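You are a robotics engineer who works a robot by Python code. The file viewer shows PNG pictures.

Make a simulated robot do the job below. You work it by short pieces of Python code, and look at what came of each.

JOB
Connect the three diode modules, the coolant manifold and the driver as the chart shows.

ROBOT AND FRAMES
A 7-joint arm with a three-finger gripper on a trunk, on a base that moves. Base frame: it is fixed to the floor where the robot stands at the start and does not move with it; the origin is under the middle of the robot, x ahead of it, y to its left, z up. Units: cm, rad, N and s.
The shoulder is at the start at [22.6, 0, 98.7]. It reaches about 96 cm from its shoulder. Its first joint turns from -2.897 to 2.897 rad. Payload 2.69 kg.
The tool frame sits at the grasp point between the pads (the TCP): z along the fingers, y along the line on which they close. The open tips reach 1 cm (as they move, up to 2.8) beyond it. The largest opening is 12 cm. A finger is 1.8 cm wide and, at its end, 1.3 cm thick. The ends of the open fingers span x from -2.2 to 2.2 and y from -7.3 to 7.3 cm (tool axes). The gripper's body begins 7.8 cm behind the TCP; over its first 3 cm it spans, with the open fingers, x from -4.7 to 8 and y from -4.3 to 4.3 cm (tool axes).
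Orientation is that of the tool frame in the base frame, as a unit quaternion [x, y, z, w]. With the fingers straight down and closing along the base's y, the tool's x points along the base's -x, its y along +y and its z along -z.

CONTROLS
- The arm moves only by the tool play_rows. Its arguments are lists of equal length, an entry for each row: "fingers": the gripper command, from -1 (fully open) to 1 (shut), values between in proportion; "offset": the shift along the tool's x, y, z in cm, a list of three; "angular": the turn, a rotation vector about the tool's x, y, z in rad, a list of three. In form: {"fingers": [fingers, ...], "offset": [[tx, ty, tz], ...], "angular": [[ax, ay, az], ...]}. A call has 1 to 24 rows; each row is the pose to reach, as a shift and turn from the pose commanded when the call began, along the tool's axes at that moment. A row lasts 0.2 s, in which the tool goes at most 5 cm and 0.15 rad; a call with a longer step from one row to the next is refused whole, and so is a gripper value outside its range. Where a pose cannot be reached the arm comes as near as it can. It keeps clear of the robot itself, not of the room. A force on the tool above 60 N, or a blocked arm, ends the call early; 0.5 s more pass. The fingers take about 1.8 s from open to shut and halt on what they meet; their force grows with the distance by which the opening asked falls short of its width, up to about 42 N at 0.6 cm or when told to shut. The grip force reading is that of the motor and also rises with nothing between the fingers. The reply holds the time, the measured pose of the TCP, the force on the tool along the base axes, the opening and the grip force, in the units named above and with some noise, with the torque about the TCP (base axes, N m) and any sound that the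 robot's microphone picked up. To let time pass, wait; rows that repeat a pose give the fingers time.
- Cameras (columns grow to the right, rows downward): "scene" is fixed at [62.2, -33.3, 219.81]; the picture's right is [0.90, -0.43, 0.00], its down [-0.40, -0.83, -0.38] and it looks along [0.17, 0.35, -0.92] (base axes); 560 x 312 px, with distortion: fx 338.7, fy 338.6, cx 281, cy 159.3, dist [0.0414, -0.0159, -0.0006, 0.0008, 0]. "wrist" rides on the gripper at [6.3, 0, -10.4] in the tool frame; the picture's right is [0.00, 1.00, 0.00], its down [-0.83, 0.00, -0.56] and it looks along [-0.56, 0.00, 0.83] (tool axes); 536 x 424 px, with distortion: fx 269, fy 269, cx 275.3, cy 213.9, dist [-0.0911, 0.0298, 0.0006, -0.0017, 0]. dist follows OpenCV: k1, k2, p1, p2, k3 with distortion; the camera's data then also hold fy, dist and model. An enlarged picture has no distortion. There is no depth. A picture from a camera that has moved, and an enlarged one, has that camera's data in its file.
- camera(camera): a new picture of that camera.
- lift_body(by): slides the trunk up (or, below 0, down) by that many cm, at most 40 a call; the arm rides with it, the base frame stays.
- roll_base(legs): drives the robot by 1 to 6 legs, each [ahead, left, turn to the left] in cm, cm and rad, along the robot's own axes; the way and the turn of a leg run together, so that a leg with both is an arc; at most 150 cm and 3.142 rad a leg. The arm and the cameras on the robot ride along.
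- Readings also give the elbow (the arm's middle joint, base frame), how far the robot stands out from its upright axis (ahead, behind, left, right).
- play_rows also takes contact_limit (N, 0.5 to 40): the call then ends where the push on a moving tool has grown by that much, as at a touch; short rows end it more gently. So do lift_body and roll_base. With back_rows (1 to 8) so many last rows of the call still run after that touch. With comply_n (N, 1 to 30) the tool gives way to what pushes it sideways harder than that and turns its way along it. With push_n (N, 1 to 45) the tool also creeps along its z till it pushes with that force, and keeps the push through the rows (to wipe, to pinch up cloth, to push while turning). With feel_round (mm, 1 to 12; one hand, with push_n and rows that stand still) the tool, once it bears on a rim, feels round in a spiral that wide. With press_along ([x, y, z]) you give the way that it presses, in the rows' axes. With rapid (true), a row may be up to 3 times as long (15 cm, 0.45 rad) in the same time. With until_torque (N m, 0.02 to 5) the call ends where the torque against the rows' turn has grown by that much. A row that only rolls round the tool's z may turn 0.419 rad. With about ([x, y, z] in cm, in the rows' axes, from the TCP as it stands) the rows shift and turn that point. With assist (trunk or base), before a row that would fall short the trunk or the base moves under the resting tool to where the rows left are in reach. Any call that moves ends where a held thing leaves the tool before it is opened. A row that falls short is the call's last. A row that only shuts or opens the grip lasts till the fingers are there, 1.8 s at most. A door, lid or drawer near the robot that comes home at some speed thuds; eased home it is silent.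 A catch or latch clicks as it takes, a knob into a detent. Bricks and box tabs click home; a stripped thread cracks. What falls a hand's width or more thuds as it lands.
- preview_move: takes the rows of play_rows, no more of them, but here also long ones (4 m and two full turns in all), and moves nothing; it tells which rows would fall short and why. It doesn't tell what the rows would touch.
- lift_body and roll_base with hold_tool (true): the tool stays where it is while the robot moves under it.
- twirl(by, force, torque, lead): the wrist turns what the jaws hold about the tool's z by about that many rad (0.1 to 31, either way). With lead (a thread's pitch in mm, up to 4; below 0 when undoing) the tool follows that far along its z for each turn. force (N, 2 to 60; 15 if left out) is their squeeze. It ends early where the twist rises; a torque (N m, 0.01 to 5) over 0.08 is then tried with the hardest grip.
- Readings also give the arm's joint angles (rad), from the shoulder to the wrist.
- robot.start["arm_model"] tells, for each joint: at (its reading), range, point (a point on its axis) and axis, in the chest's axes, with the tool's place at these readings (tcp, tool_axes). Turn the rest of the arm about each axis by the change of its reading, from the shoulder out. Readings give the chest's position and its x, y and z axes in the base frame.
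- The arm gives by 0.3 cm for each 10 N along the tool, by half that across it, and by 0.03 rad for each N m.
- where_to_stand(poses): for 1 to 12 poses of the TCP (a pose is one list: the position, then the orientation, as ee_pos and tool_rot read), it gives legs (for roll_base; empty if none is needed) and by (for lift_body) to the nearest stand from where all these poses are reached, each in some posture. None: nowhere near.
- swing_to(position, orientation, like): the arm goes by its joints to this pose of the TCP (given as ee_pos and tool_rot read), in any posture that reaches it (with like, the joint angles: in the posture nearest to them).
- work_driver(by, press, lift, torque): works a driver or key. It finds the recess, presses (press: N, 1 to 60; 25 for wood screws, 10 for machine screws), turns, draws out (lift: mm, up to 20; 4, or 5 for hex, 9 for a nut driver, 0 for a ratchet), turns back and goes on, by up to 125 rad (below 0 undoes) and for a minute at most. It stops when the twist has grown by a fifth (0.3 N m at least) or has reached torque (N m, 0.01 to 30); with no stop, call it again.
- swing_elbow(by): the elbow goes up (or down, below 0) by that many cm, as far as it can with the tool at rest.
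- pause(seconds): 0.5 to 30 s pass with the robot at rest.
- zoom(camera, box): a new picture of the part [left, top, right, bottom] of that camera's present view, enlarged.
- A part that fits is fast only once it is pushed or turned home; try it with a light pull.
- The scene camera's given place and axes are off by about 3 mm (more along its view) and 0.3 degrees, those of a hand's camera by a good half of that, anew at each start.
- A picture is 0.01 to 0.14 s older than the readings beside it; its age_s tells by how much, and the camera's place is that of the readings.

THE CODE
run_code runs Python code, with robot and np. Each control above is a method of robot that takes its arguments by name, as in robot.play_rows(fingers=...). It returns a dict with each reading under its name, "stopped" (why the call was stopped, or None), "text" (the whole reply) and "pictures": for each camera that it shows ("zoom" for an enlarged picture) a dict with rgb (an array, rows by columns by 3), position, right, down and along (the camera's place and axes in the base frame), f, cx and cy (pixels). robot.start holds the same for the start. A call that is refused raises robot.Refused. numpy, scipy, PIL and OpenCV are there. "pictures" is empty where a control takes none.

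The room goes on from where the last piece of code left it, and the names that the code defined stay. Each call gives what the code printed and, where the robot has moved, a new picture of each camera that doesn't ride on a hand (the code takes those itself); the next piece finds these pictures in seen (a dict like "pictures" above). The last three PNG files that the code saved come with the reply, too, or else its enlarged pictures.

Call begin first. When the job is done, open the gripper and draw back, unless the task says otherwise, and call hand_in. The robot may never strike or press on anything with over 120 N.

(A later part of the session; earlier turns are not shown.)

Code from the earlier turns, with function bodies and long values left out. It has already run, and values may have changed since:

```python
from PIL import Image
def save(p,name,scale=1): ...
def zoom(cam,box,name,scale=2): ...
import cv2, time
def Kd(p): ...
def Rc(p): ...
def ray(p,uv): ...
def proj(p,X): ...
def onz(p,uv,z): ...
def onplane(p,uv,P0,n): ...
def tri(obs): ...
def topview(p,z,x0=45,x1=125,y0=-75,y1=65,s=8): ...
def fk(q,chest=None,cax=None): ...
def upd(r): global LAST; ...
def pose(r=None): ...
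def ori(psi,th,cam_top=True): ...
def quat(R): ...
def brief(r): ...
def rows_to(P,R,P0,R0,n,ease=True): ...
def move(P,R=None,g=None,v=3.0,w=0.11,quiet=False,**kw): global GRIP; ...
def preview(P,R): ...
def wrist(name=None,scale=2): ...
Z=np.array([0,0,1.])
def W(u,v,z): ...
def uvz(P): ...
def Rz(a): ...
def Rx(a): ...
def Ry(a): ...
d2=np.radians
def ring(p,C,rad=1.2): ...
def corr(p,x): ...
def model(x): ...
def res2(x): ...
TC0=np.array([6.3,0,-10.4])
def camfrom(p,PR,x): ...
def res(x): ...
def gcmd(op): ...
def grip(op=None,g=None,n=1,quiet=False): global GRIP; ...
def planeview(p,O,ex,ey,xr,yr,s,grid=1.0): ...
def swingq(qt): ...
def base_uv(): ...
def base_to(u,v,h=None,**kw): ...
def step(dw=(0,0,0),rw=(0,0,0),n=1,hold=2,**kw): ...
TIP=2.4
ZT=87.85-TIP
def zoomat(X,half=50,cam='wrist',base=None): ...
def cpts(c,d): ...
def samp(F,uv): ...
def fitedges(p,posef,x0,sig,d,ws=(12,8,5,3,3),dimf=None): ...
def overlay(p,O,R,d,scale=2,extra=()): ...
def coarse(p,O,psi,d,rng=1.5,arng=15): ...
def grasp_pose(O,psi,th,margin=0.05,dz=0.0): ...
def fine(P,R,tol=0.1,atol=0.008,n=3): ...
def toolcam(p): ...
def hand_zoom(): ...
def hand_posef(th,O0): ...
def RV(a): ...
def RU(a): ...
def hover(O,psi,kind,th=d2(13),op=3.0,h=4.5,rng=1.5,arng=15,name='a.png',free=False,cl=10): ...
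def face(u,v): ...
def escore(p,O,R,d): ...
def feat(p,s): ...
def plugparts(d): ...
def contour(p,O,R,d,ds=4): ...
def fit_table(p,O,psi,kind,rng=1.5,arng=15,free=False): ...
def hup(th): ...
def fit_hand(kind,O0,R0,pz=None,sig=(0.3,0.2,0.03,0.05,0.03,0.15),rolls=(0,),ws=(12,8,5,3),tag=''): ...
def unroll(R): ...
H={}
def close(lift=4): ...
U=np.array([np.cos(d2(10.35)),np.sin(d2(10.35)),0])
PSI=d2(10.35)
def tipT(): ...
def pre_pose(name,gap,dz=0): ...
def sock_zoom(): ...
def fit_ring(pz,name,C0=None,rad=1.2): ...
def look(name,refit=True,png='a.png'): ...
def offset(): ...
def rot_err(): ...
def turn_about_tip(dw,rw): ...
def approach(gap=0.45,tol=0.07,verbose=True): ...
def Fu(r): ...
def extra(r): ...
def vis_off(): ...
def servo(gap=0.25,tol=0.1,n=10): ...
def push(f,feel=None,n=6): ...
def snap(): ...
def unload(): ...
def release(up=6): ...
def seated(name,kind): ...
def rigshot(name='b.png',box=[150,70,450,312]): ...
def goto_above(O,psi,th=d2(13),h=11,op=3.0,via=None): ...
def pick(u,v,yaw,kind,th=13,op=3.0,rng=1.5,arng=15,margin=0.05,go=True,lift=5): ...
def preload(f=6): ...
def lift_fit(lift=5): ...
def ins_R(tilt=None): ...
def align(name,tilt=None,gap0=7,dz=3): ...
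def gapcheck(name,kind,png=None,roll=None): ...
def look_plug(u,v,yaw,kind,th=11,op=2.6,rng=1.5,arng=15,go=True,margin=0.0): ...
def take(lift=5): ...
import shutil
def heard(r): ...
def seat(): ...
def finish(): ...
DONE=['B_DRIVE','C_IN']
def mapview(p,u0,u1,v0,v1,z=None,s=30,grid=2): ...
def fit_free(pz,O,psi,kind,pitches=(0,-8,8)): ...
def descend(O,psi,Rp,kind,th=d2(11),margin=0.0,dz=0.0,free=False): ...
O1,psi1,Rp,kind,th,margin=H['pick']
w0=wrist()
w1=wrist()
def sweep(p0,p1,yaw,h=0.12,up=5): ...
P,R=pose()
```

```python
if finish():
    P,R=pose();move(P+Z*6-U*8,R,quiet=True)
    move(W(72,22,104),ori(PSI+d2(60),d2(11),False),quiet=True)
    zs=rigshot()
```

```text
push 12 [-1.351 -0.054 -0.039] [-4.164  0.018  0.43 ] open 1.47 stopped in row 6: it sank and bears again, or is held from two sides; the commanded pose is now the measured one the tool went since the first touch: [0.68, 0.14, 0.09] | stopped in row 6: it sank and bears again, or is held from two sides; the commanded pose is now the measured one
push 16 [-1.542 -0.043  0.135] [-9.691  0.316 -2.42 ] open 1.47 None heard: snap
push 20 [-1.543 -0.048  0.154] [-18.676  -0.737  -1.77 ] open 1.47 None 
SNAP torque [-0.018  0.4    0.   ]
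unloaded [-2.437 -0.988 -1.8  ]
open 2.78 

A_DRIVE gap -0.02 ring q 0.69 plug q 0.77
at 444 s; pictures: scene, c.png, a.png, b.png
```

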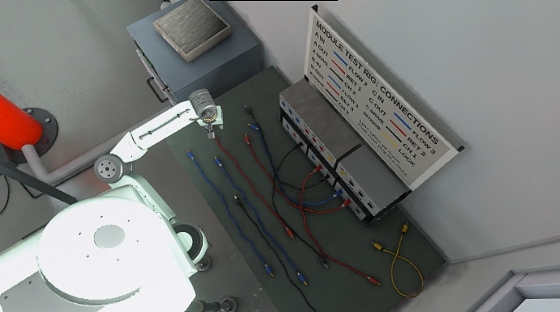

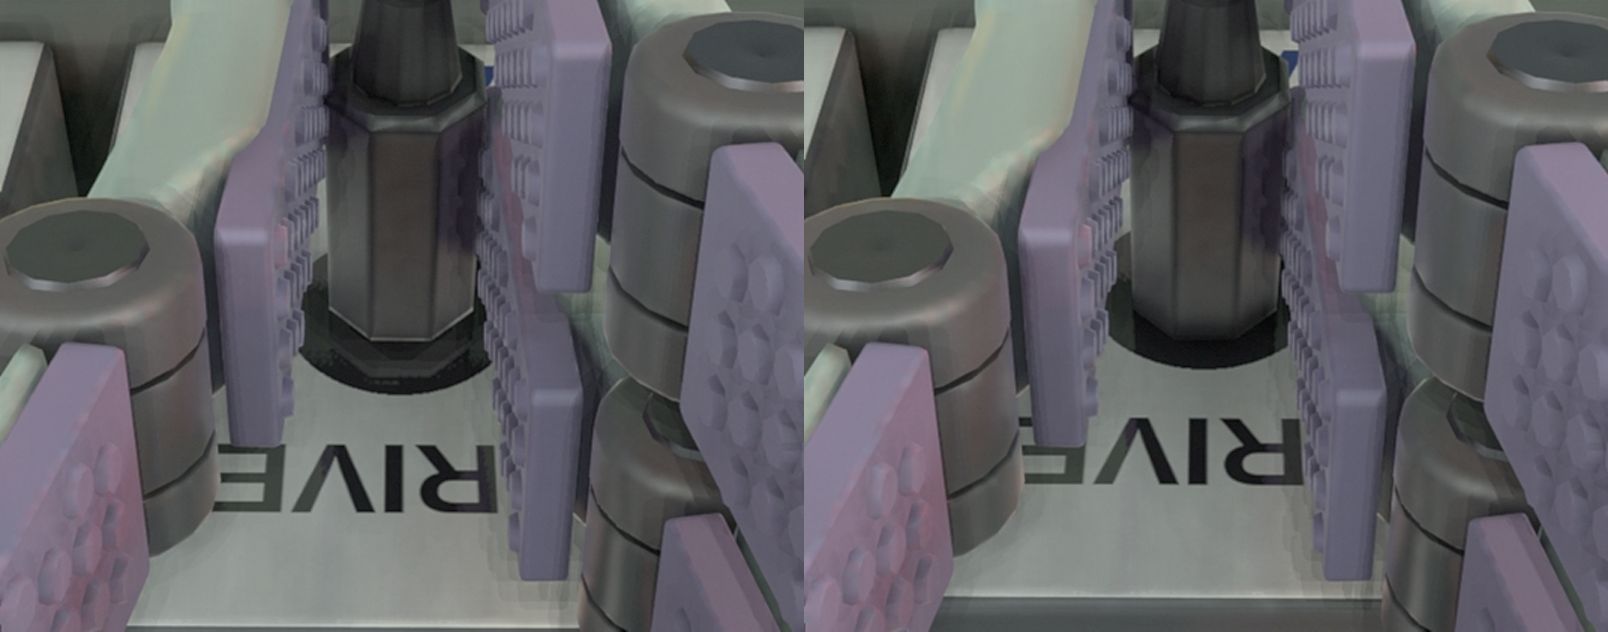

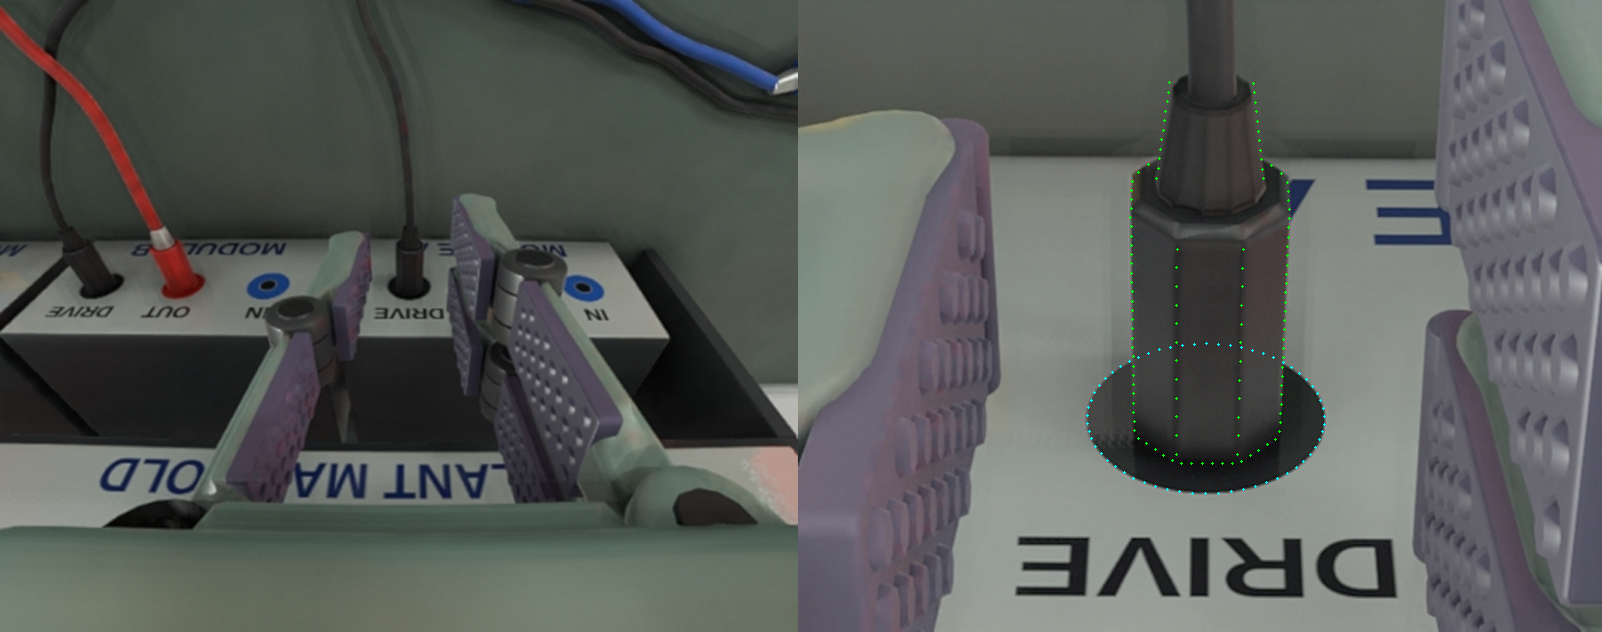

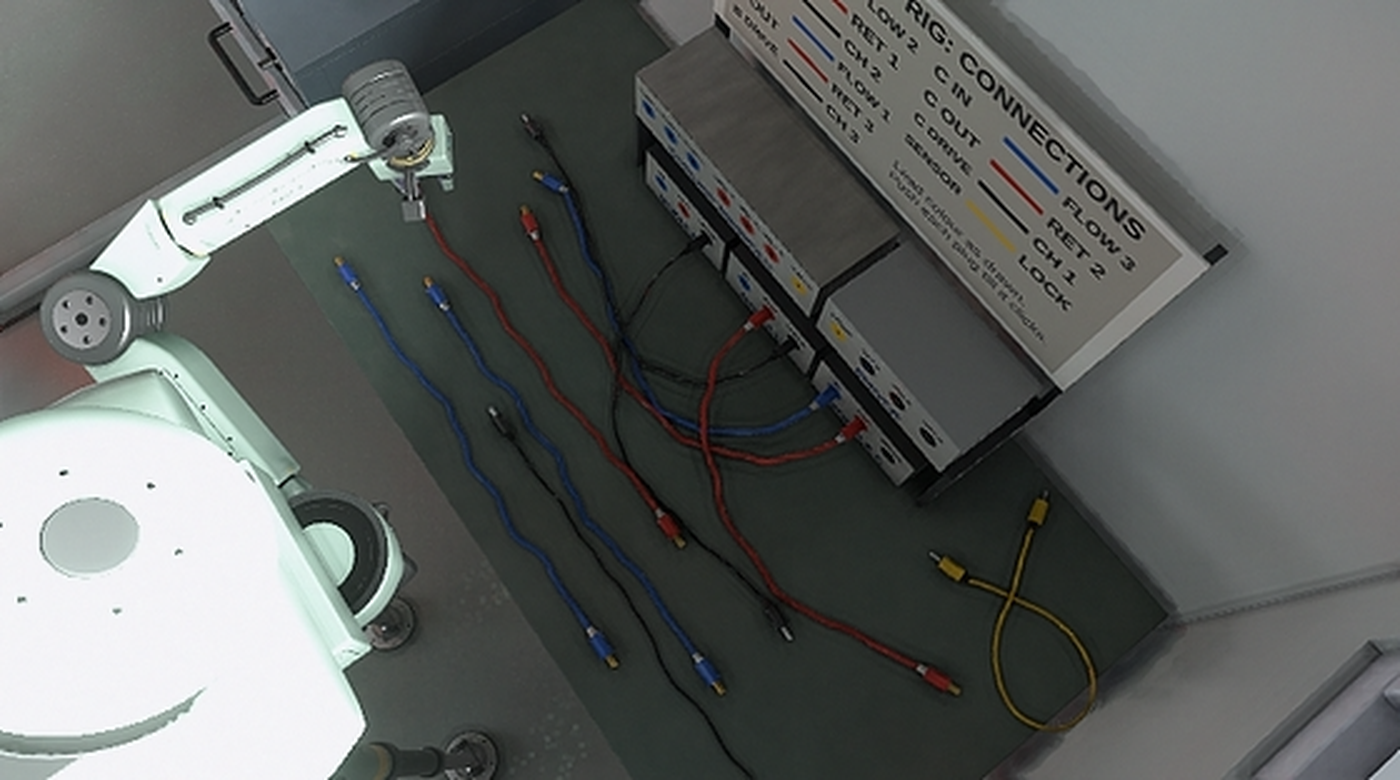

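```python
p=wrist();pc=camfrom(p,pose(),np.zeros(6))
Image.fromarray(mapview(pc,56,96,10,44,z=ZT+0.75,s=24)).save('a.png')
```

```text
at 444 s; pictures: a.png
```

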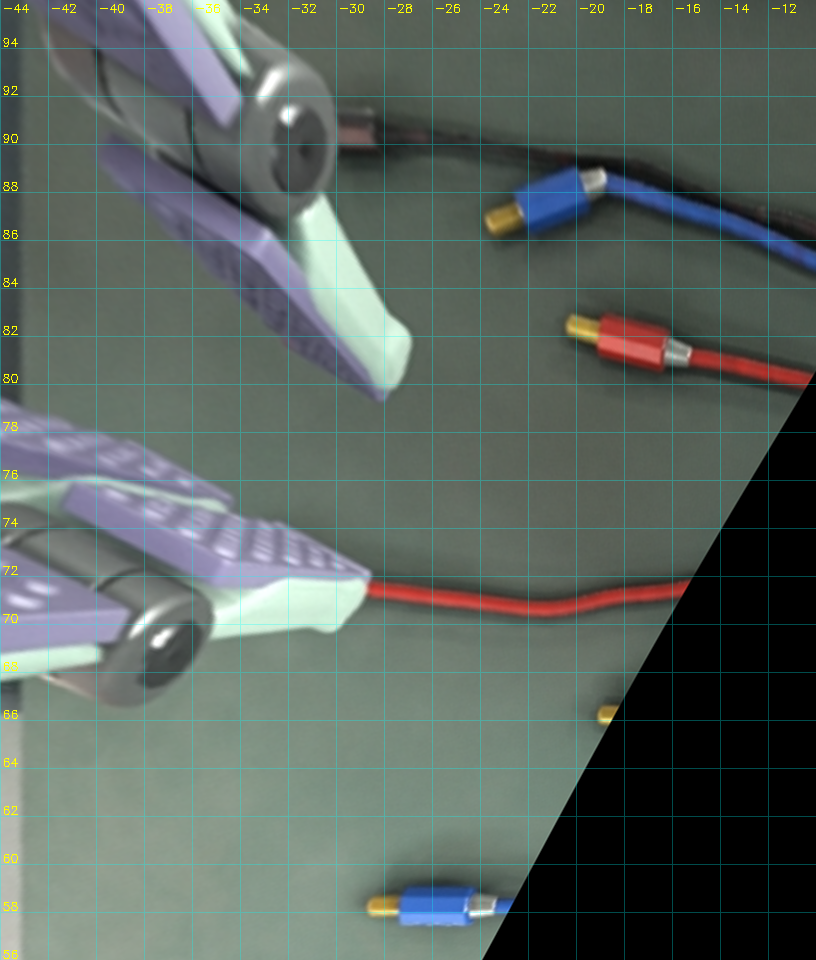

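```python
look_plug(73,33.3,72,'red',margin=-0.1,arng=21)
```

```text
above: q [-1.805, 1.815, 1.309, 1.691, -1.679, -1.728, -1.183] elbow [ 36.182  21.947 113.52 ]
red face [72.417 33.345 86.205] yaw(rel) 75.3 pitch -0.2 roll 7.7 q 0.67 s 0.421
at 449 s; pictures: scene, b.png
```

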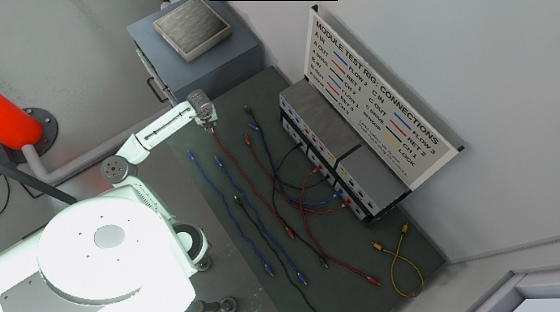

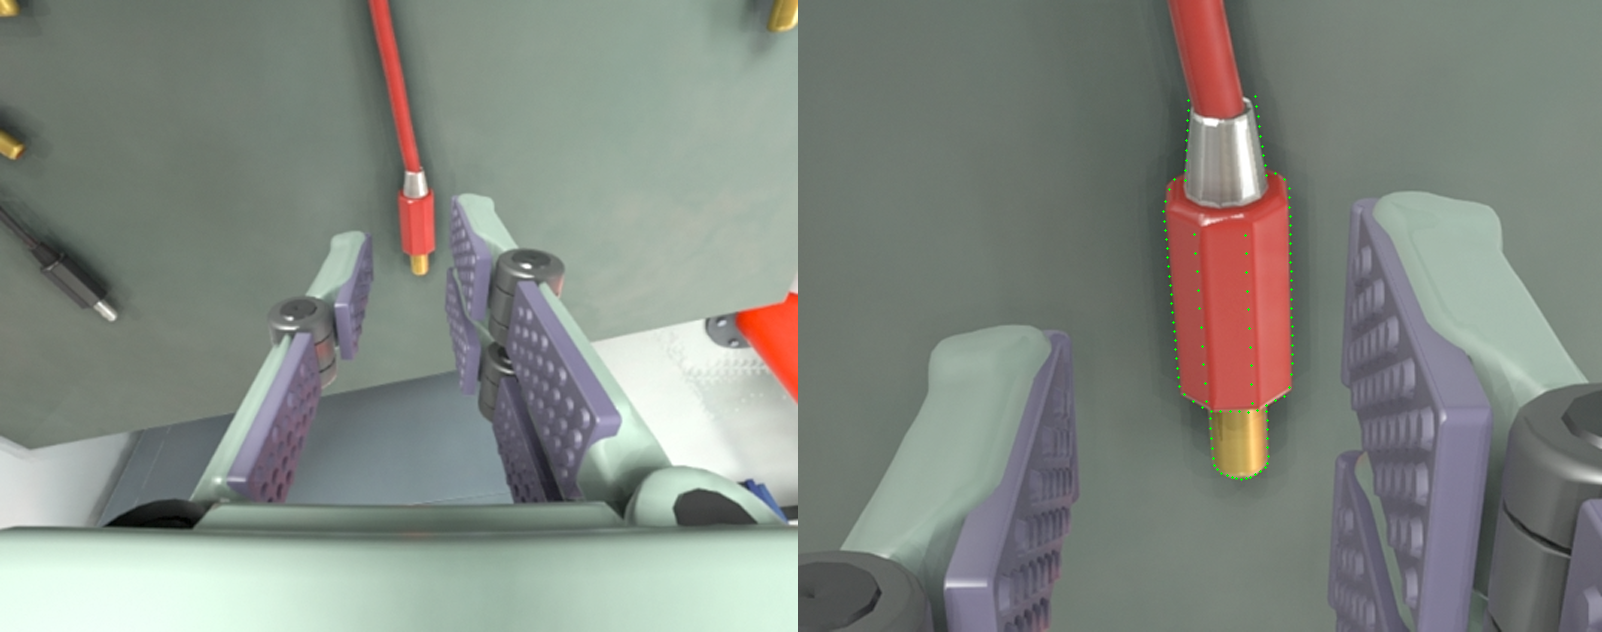

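```python
take(5);shutil.copy('a.png','c.png')
P,R=pose();move(P+Z*9,R,quiet=True,v=2)
move(W(82,14,104),ori(PSI+d2(35),d2(12),False),quiet=True,v=2)
align('A_OUT',11.8,gap0=6,dz=7)
zs=rigshot('b.png')
```

```text
touch True [ 0.103 -0.001 -0.016]
hand open: face [-1.863 -0.081  2.407] tip [-3.325 -0.083  2.692] lean 11.0 yaw -0.1 ahead 2.29 up -2.01 q 0.71 s 0.408
preload [0.61, 3.28, 6.53] 7 z 88.19
grip 1.48 41.7 [-2.03, 1.64, 4.8]
lifted: opening 1.48 42.4 [0.15, -0.05, -0.06] None
hand shut: face [-2.101 -0.019  2.506] tip [-3.561 -0.046  2.801] lean 11.4 yaw -1.1 ahead 2.55 up -2.04 q 0.69 s 0.374
q [-1.271, 1.686, 1.368, 1.763, -1.618, -1.567, -0.538] elbow [ 54.888  20.065 108.62 ] open 1.48
hand now: face [-2.085 -0.029  2.509] tip [-3.545 -0.052  2.801] lean 11.3 yaw -0.9 ahead 2.54 up -2.05 q 0.68 s 0.363
A_OUT hole-tip (u,v,z) [ 2.546  0.041 -0.358] ring q 1.0 ring-map [ 0.002 -0.069 -0.177] axis [1.    0.003 0.012]
  vis [ 2.407  0.041 -0.25 ] 1.0
  vis [ 1.663 -0.025 -0.161] 0.91
  vis [ 1.124 -0.015 -0.04 ] 0.78
  vis [0.456 0.013 0.085] 0.64
  vis [ 0.356 -0.023 -0.071] 0.56
at 482 s; pictures: scene, c.png, a.png, b.png
```

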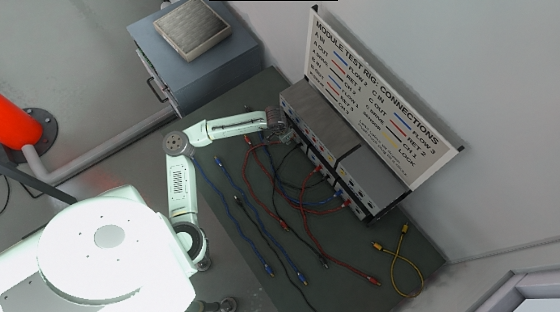

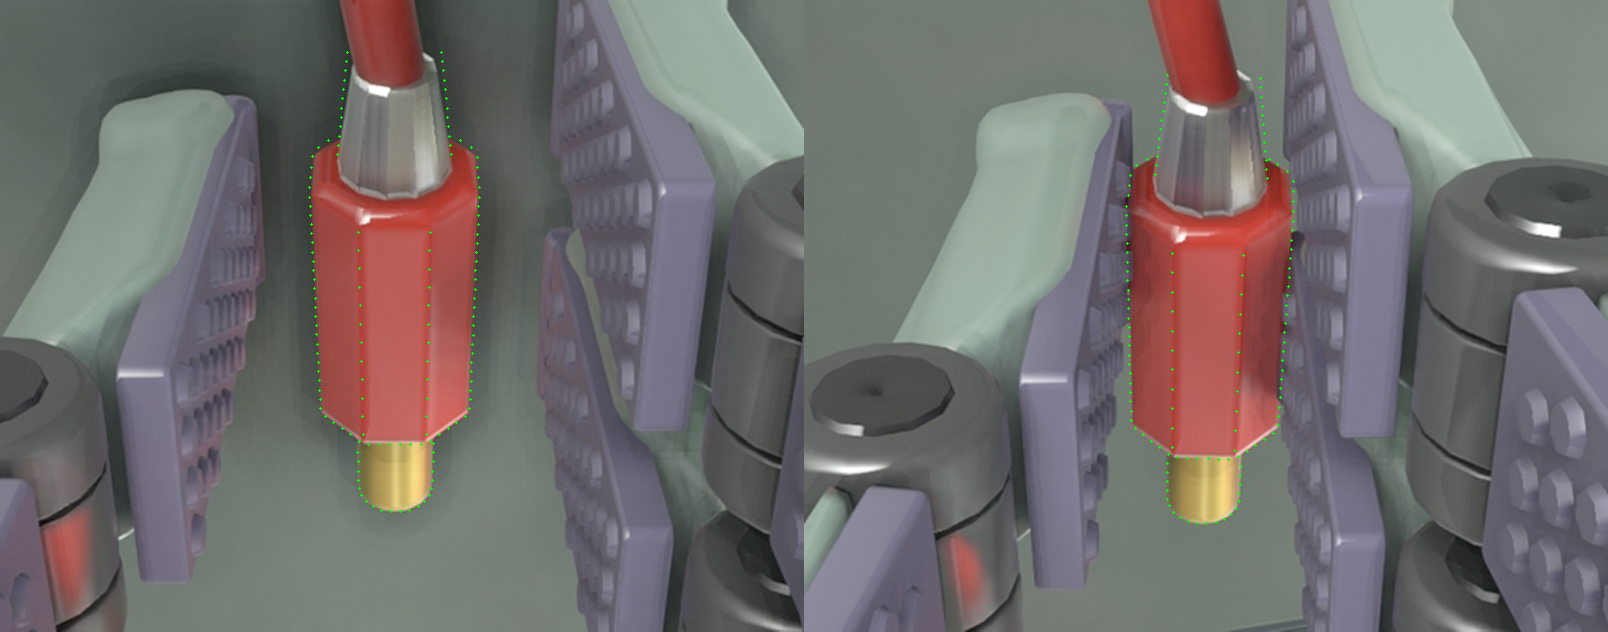

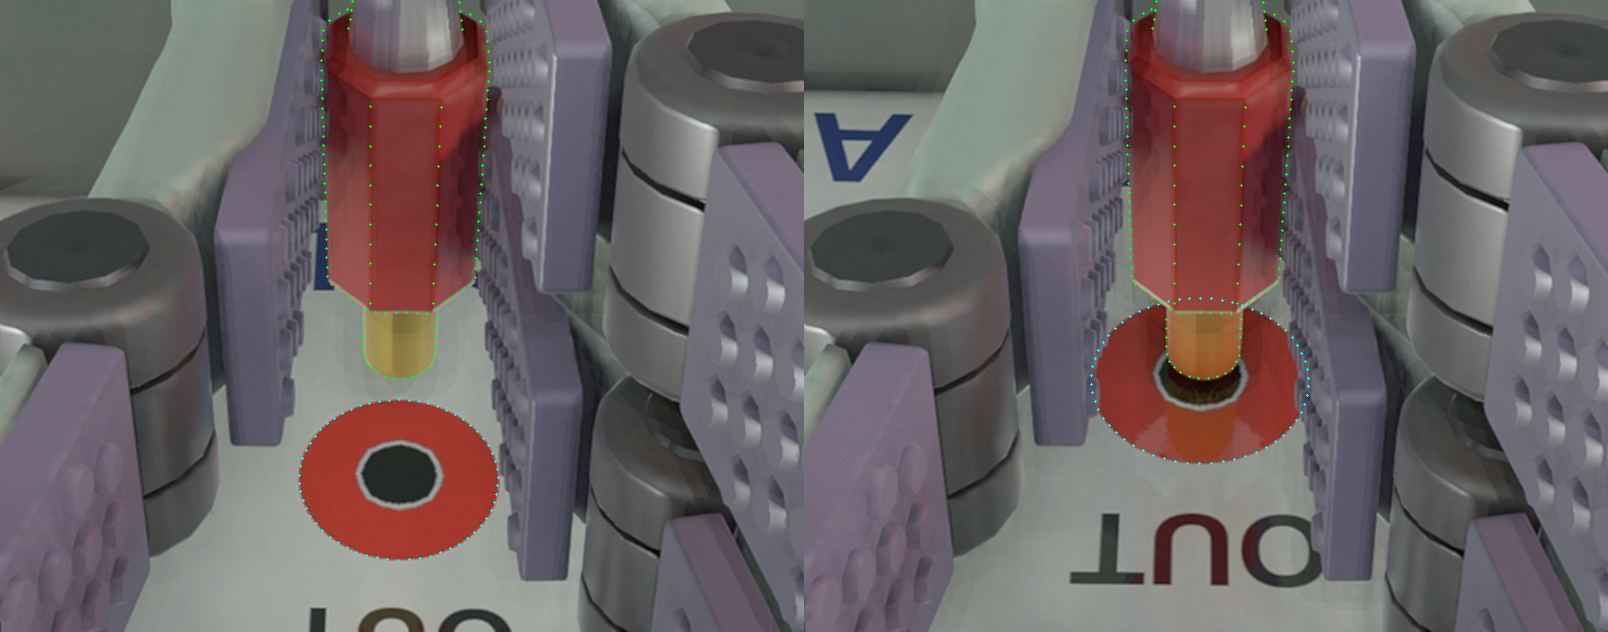

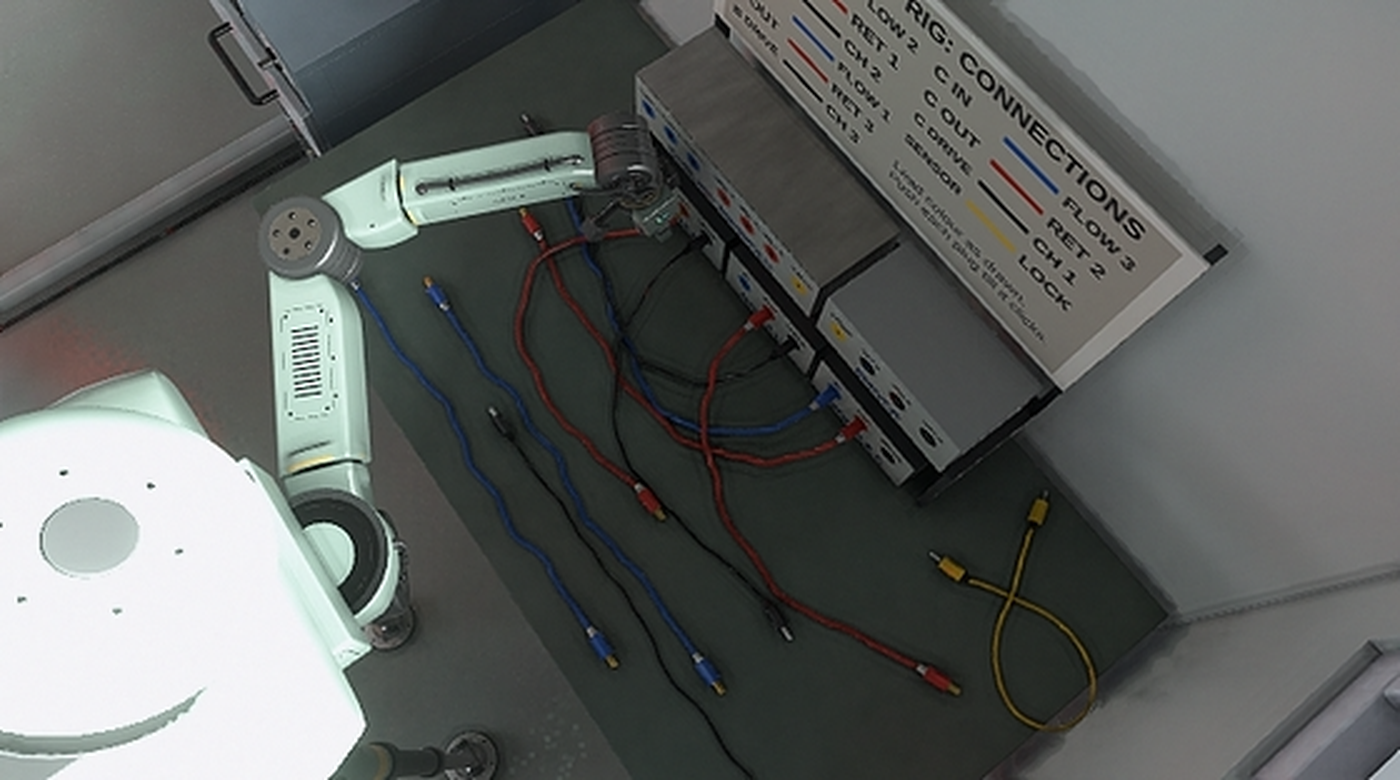

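```python
ok=seat()
```

```text
push 12 [-0.983  0.02  -0.088] [-5.31  -0.464  1.72 ] open 1.48 stopped in row 6: it sank and bears again, or is held from two sides; the commanded pose is now the measured one the tool went since the first touch: [0.61, 0.09, 0.16] | stopped in row 6: it sank and bears again, or is held from two sides; the commanded pose is now the measured one
push 16 [-0.851  0.155 -0.189] [-11.966  -0.732  -1.68 ] open 1.48 None 
push 20 [-1.336  0.259 -0.223] [-17.665  -1.155  -2.69 ] open 1.48 None 
push 23 [-1.366  0.088 -0.13 ] [-21.28   -0.353  -3.94 ] open 1.48 None heard: snap
SNAP torque [-0.068 -0.597 -0.16 ]
at 491 s; pictures: scene, c.png
```

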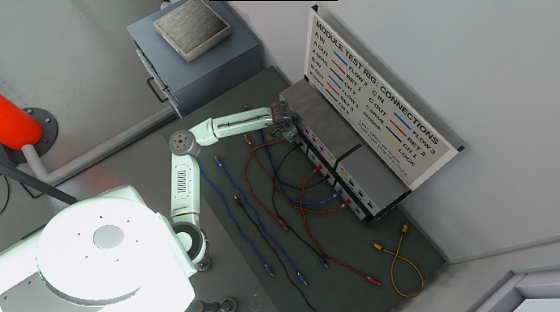

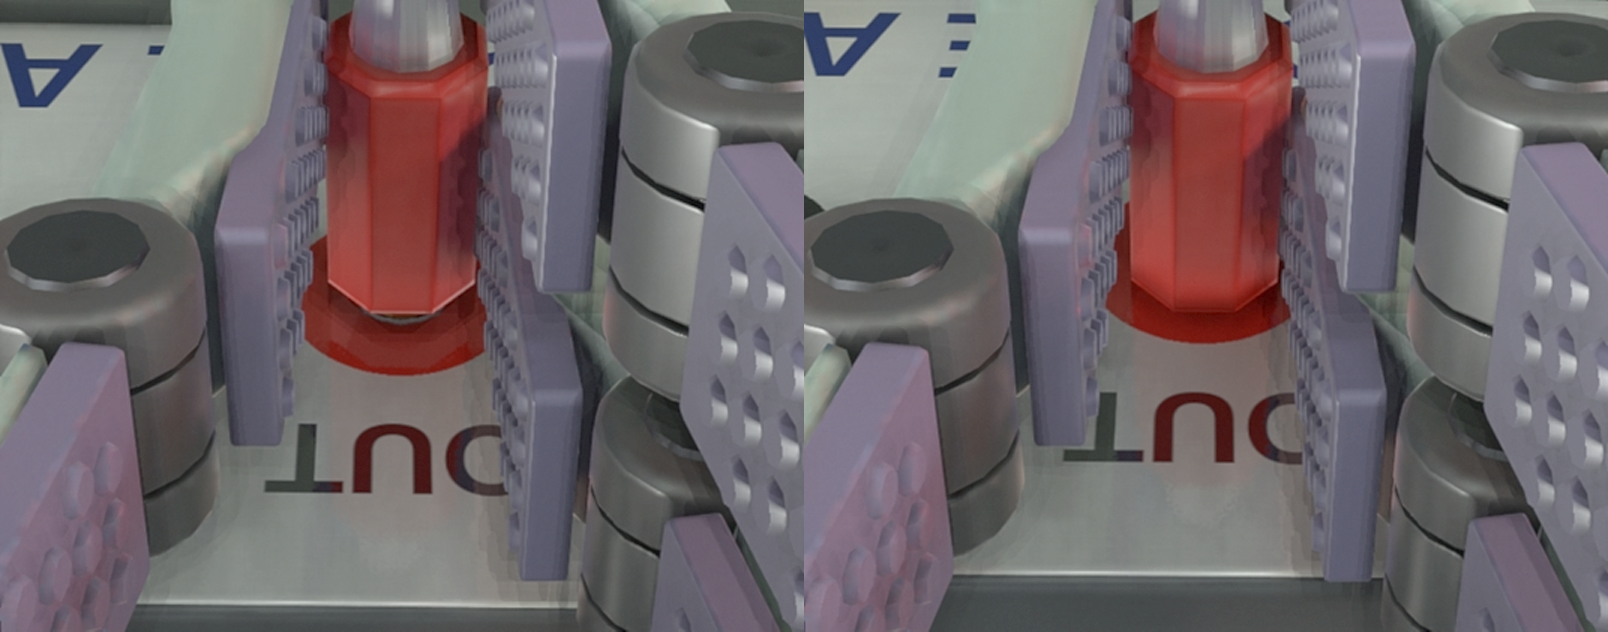

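```python
release();gapcheck(H['name'],H['kind'],'a.png');DONE.append(H['name'])
P,R=pose();move(P+Z*6-U*8,R,quiet=True)
look_plug(66.2,17.6,90,'blue',margin=0.0)
```

```text
unloaded [-6.261 -0.717 -0.36 ]
open 2.74 

A_OUT gap 0.06 ring q 0.77 plug q 0.64
above: q [-1.937, 1.897, 1.175, 2.182, -1.885, -1.752, -1.904] elbow [ 31.814  20.02  116.61 ]
blue face [66.275 17.257 86.205] yaw(rel) 88.3 pitch -0.1 roll -24.7 q 0.83 s 0.386
at 509 s; pictures: scene, a.png, b.png
```

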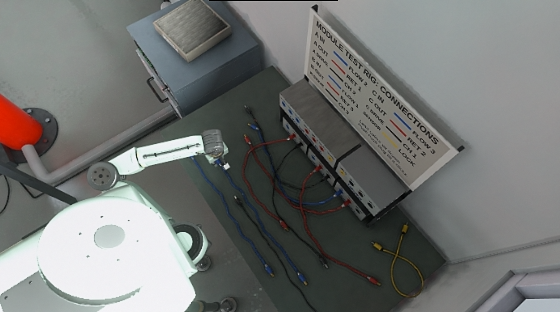

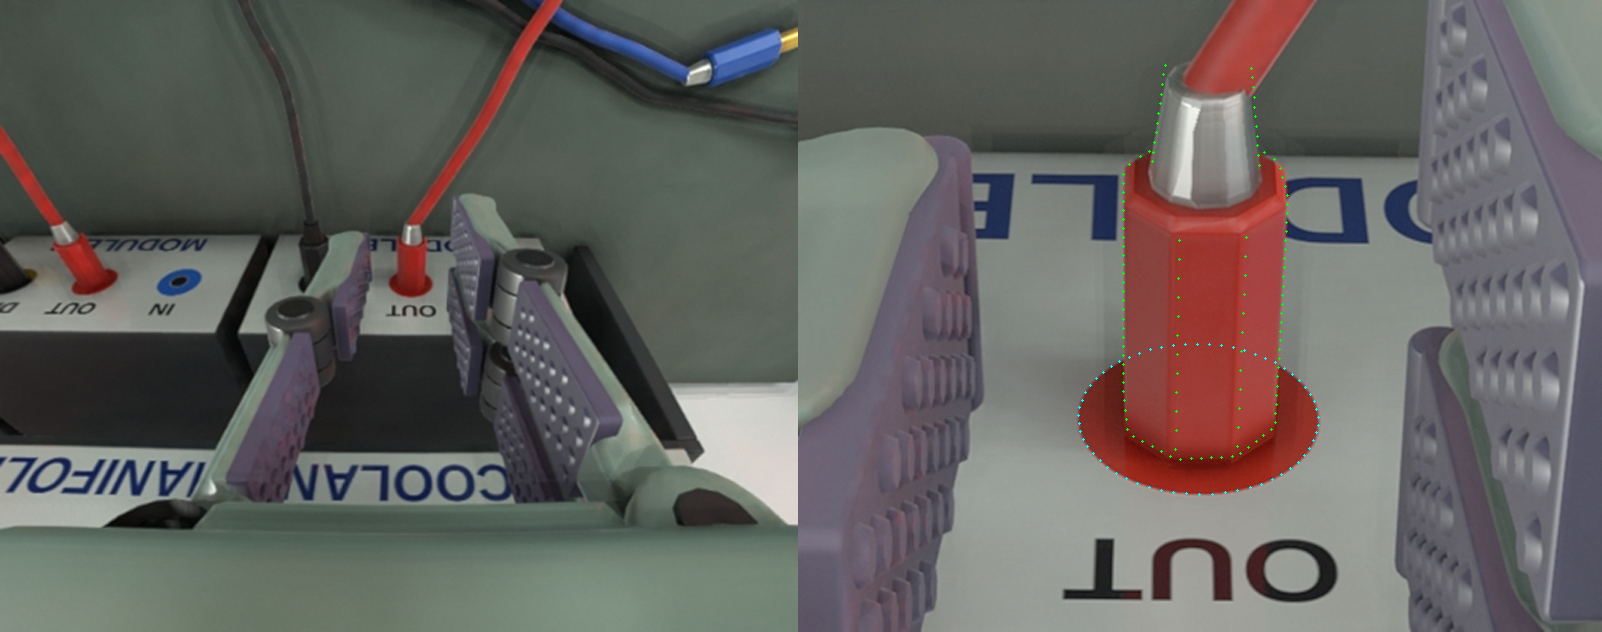

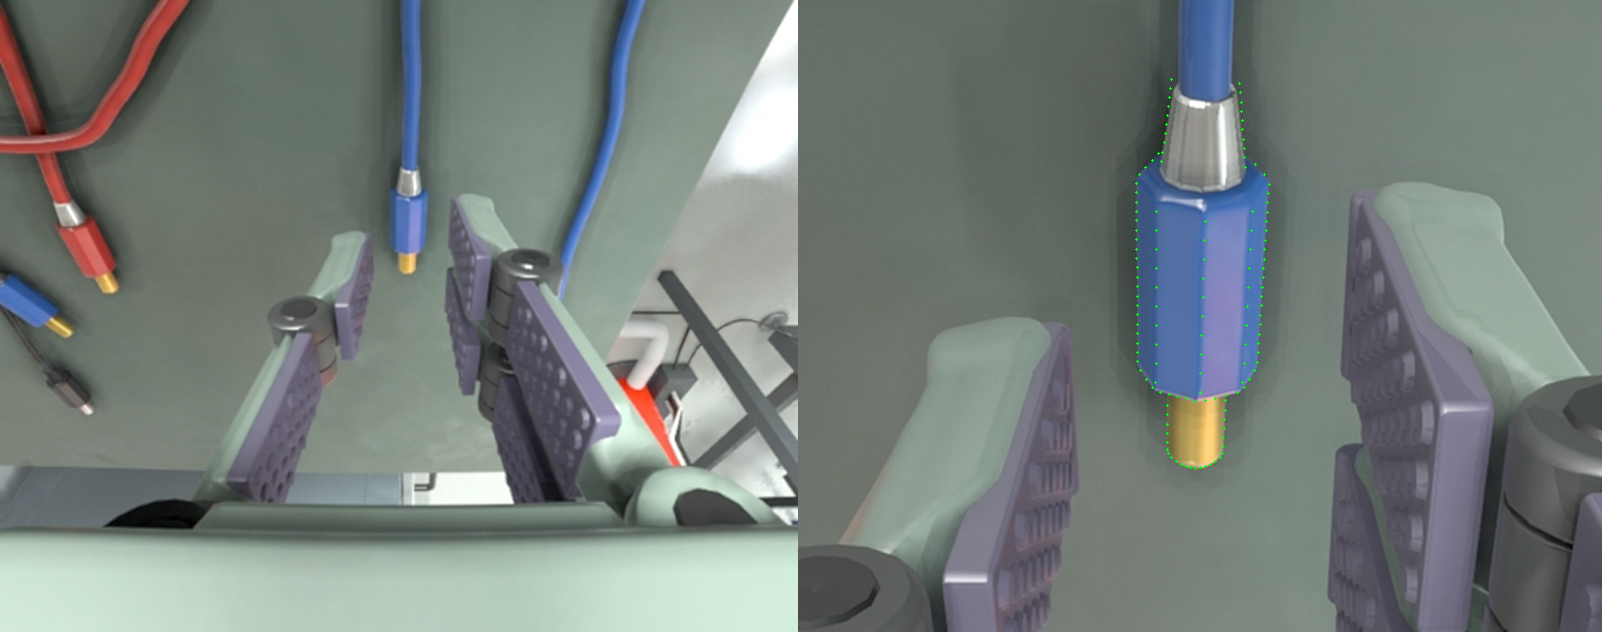

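```python
pc=camfrom(wrist(),pose(),np.zeros(6));Sx=robot.camera(camera='scene')['pictures']['scene']
X,e=tri([(Sx,(74,202)),(pc,(665/1.49,273/1.49))]);print('bar end',uvz(X),e)
def ahead_geo():
    # along-ray depth fixed by the table contact
    O,R=H['O'],H['R'];lean=np.arctan2(R[2,0],-R[0,0]);h,up=hup(lean)
    target=-(TIP*np.cos(lean)+2.2*np.sin(lean)-0.76)-0.1
    d=O-TC0;O2=TC0+d*(target-TC0@up)/(d@up)
    return O2@h-(2.2*np.cos(lean)+TIP*np.sin(lean))
def take(lift=5,want=0.17,tol=0.15,pre=5.5):
    O,psi,Rp,kind,th,margin=H['pick'];hd=np.array([np.cos(psi),np.sin(psi),0])
    H['im0']=descend(*H['pick']);preload(pre)
    for it in range(3):
        R0,roll=unroll(H['R']);O1,R1,im=fit_hand(kind,H['O'],R0,sig=(0.4,0.2,0.1,0.04,0.005,0.1),rolls=(roll,),ws=(16,10,6,4,3),tag='pre');H.update(O=O1,R=R1,im0=im)
        a=ahead_geo();print('lead over fingers',round(a,2))
        if abs(a-want)<tol or it==2: break
        step(Z*0.45,hold=1);step(hd*(a-want),hold=1);step(-Z*0.3,hold=1);preload(pre)
    for op in (1.9,1.45,1.1,0.7): r=grip(op,n=3,quiet=True)
    print('grip',r['opening'],r['gripper_force'],r['mean force'])
    if r['opening']<1.3: raise RuntimeError('lost')
    lift_fit(lift);shutil.copy('a.png','c.png')
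take(5)
P,R=pose();move(P+Z*10,R,quiet=True,v=2)
move(W(78,2,105),ori(PSI+d2(45),d2(12),False),quiet=True,v=2)
align('B_IN',12.3,gap0=6,dz=7)
zs=rigshot('b.png')
```

```text
bar end [-20.117  87.127  -1.609] [0.449 0.449]
touch True [-0.013 -0.014  0.054]
hand open: face [-2.123  0.061  2.59 ] tip [-3.586  0.057  2.872] lean 10.9 yaw -0.2 ahead 2.58 up -2.14 q 0.84 s 0.376
preload [-0.13, 1.95, 7.62] 7 z 88.28
hand pre: face [-2.179  0.001  2.506] tip [-3.642 -0.004  2.786] lean 10.9 yaw -0.2 ahead 2.61 up -2.05 q 0.85 s 0.374
lead over fingers 0.06
grip 1.6 42.0 [-0.89, -1.3, 5.69]
lifted: opening 1.55 41.6 [0.25, 0.04, 0.01] None
hand shut: face [-2.264  0.048  2.62 ] tip [-3.728  0.065  2.896] lean 10.7 yaw 0.6 ahead 2.71 up -2.16 q 0.68 s 0.355
q [-1.094, 1.74, 1.395, 1.894, -1.632, -1.534, -0.82] elbow [ 60.262  16.929 110.65 ] open 1.55
hand now: face [-2.258  0.05   2.624] tip [-3.721  0.07   2.905] lean 10.9 yaw 0.8 ahead 2.71 up -2.15 q 0.65 s 0.352
B_IN hole-tip (u,v,z) [ 2.616 -0.093 -0.26 ] ring q 1.0 ring-map [ 0.123 -0.061 -0.245] axis [1.    0.002 0.024]
  vis [ 2.477 -0.093 -0.15 ] 1.0
  vis [ 1.961 -0.081 -0.04 ] 0.97
  vis [ 1.261 -0.063  0.025] 0.76
  vis [ 0.689 -0.051  0.032] 0.72
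  vis [ 0.387  0.044 -0.04 ] 0.66
at 543 s; pictures: scene, c.png, a.png, b.png
```

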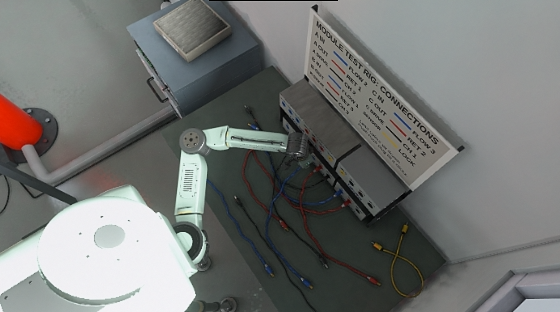

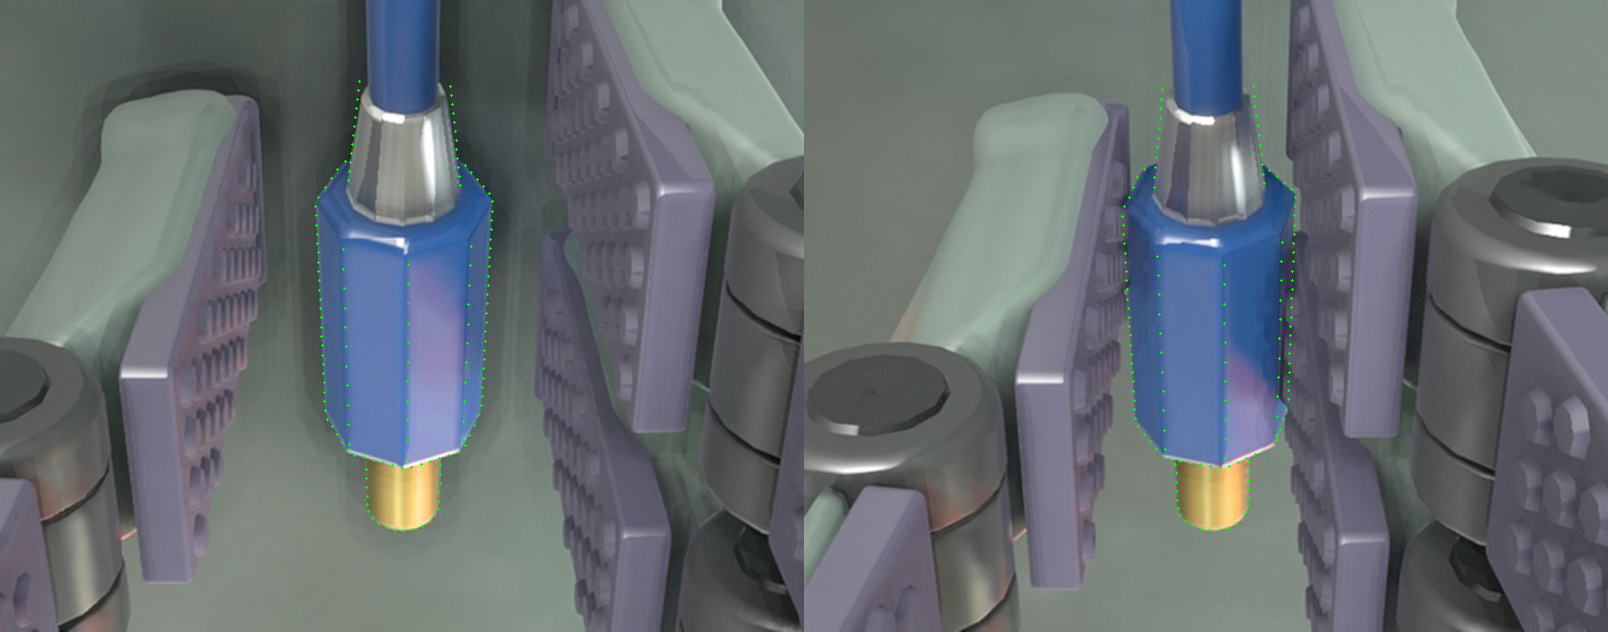

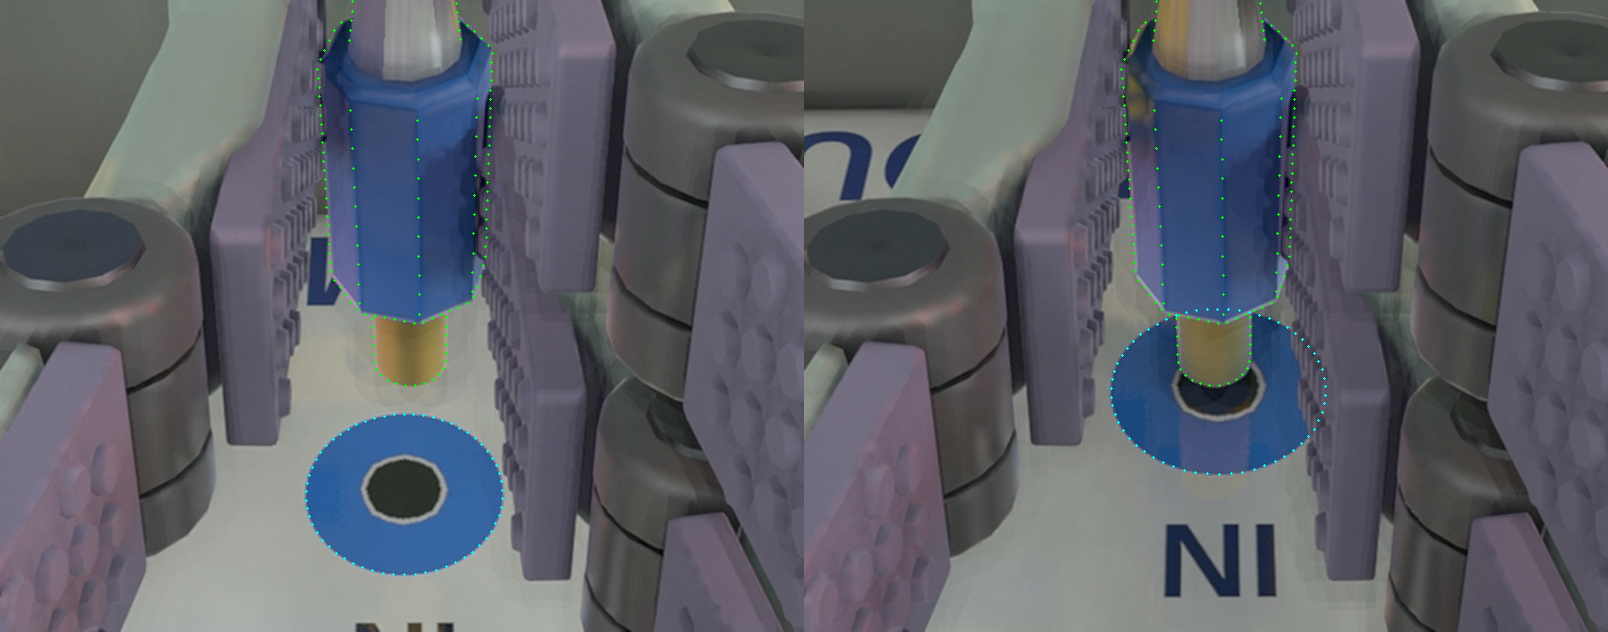

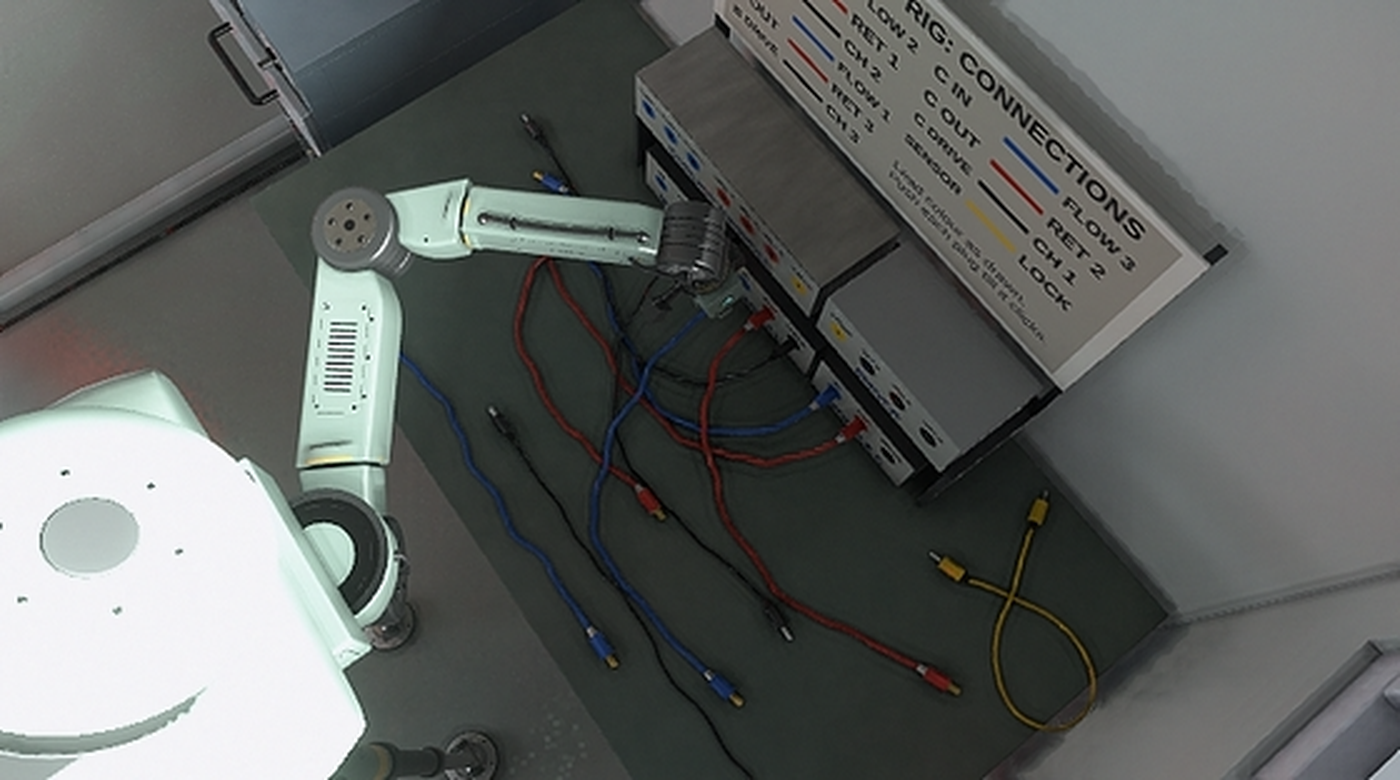

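```python
if finish():
    P,R=pose();move(P+Z*6-U*6,R,quiet=True)
    move(W(80,-5,104),ori(PSI+d2(45),d2(11),False),quiet=True)
    base_to(16,-27)
    look_plug(63.3,-2.2,90,'black')
```

```text
push 12 [-0.694  0.066  0.045] [-5.854  0.286  1.28 ] open 1.55 stopped in row 6: it sank and bears again, or is held from two sides; the commanded pose is now the measured one the tool went since the first touch: [0.6, 0.15, 0.12] | stopped in row 6: it sank and bears again, or is held from two sides; the commanded pose is now the measured one
push 16 [-0.904  0.048 -0.049] [-11.924   0.114  -1.59 ] open 1.55 None 
push 20 [-1.204 -0.    -0.179] [-14.622  -0.135  -1.57 ] open 1.53 None heard: snap
SNAP torque [-0.123 -0.394  0.13 ]
unloaded [-2.281  1.26  -0.41 ]
open 2.82 

B_IN gap 0.05 ring q 0.68 plug q 0.62
t=564.5 p=[80.41, -5.17, 103.73] F=[-1.3, -0.4, 0.6] open=2.82 g=0.0 q=[-1.318, 1.998, 1.15, 2.056, -1.955, -1.719, -1.637] el=[48.98, 11.91, 120.14]
  base (array([ 16.248, -27.253]), 0.172) tool [ 78.173 -19.532 103.73 ]
above: q [-1.901, 1.876, 1.089, 2.299, -1.951, -1.794, -2.068] elbow [ 31.097   5.686 116.16 ]
black face [63.451 -2.491 86.194] yaw(rel) 90.0 pitch -0.1 roll 19.8 q 0.69 s 0.307
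at 570 s; pictures: scene, c.png, a.png, b.png
```

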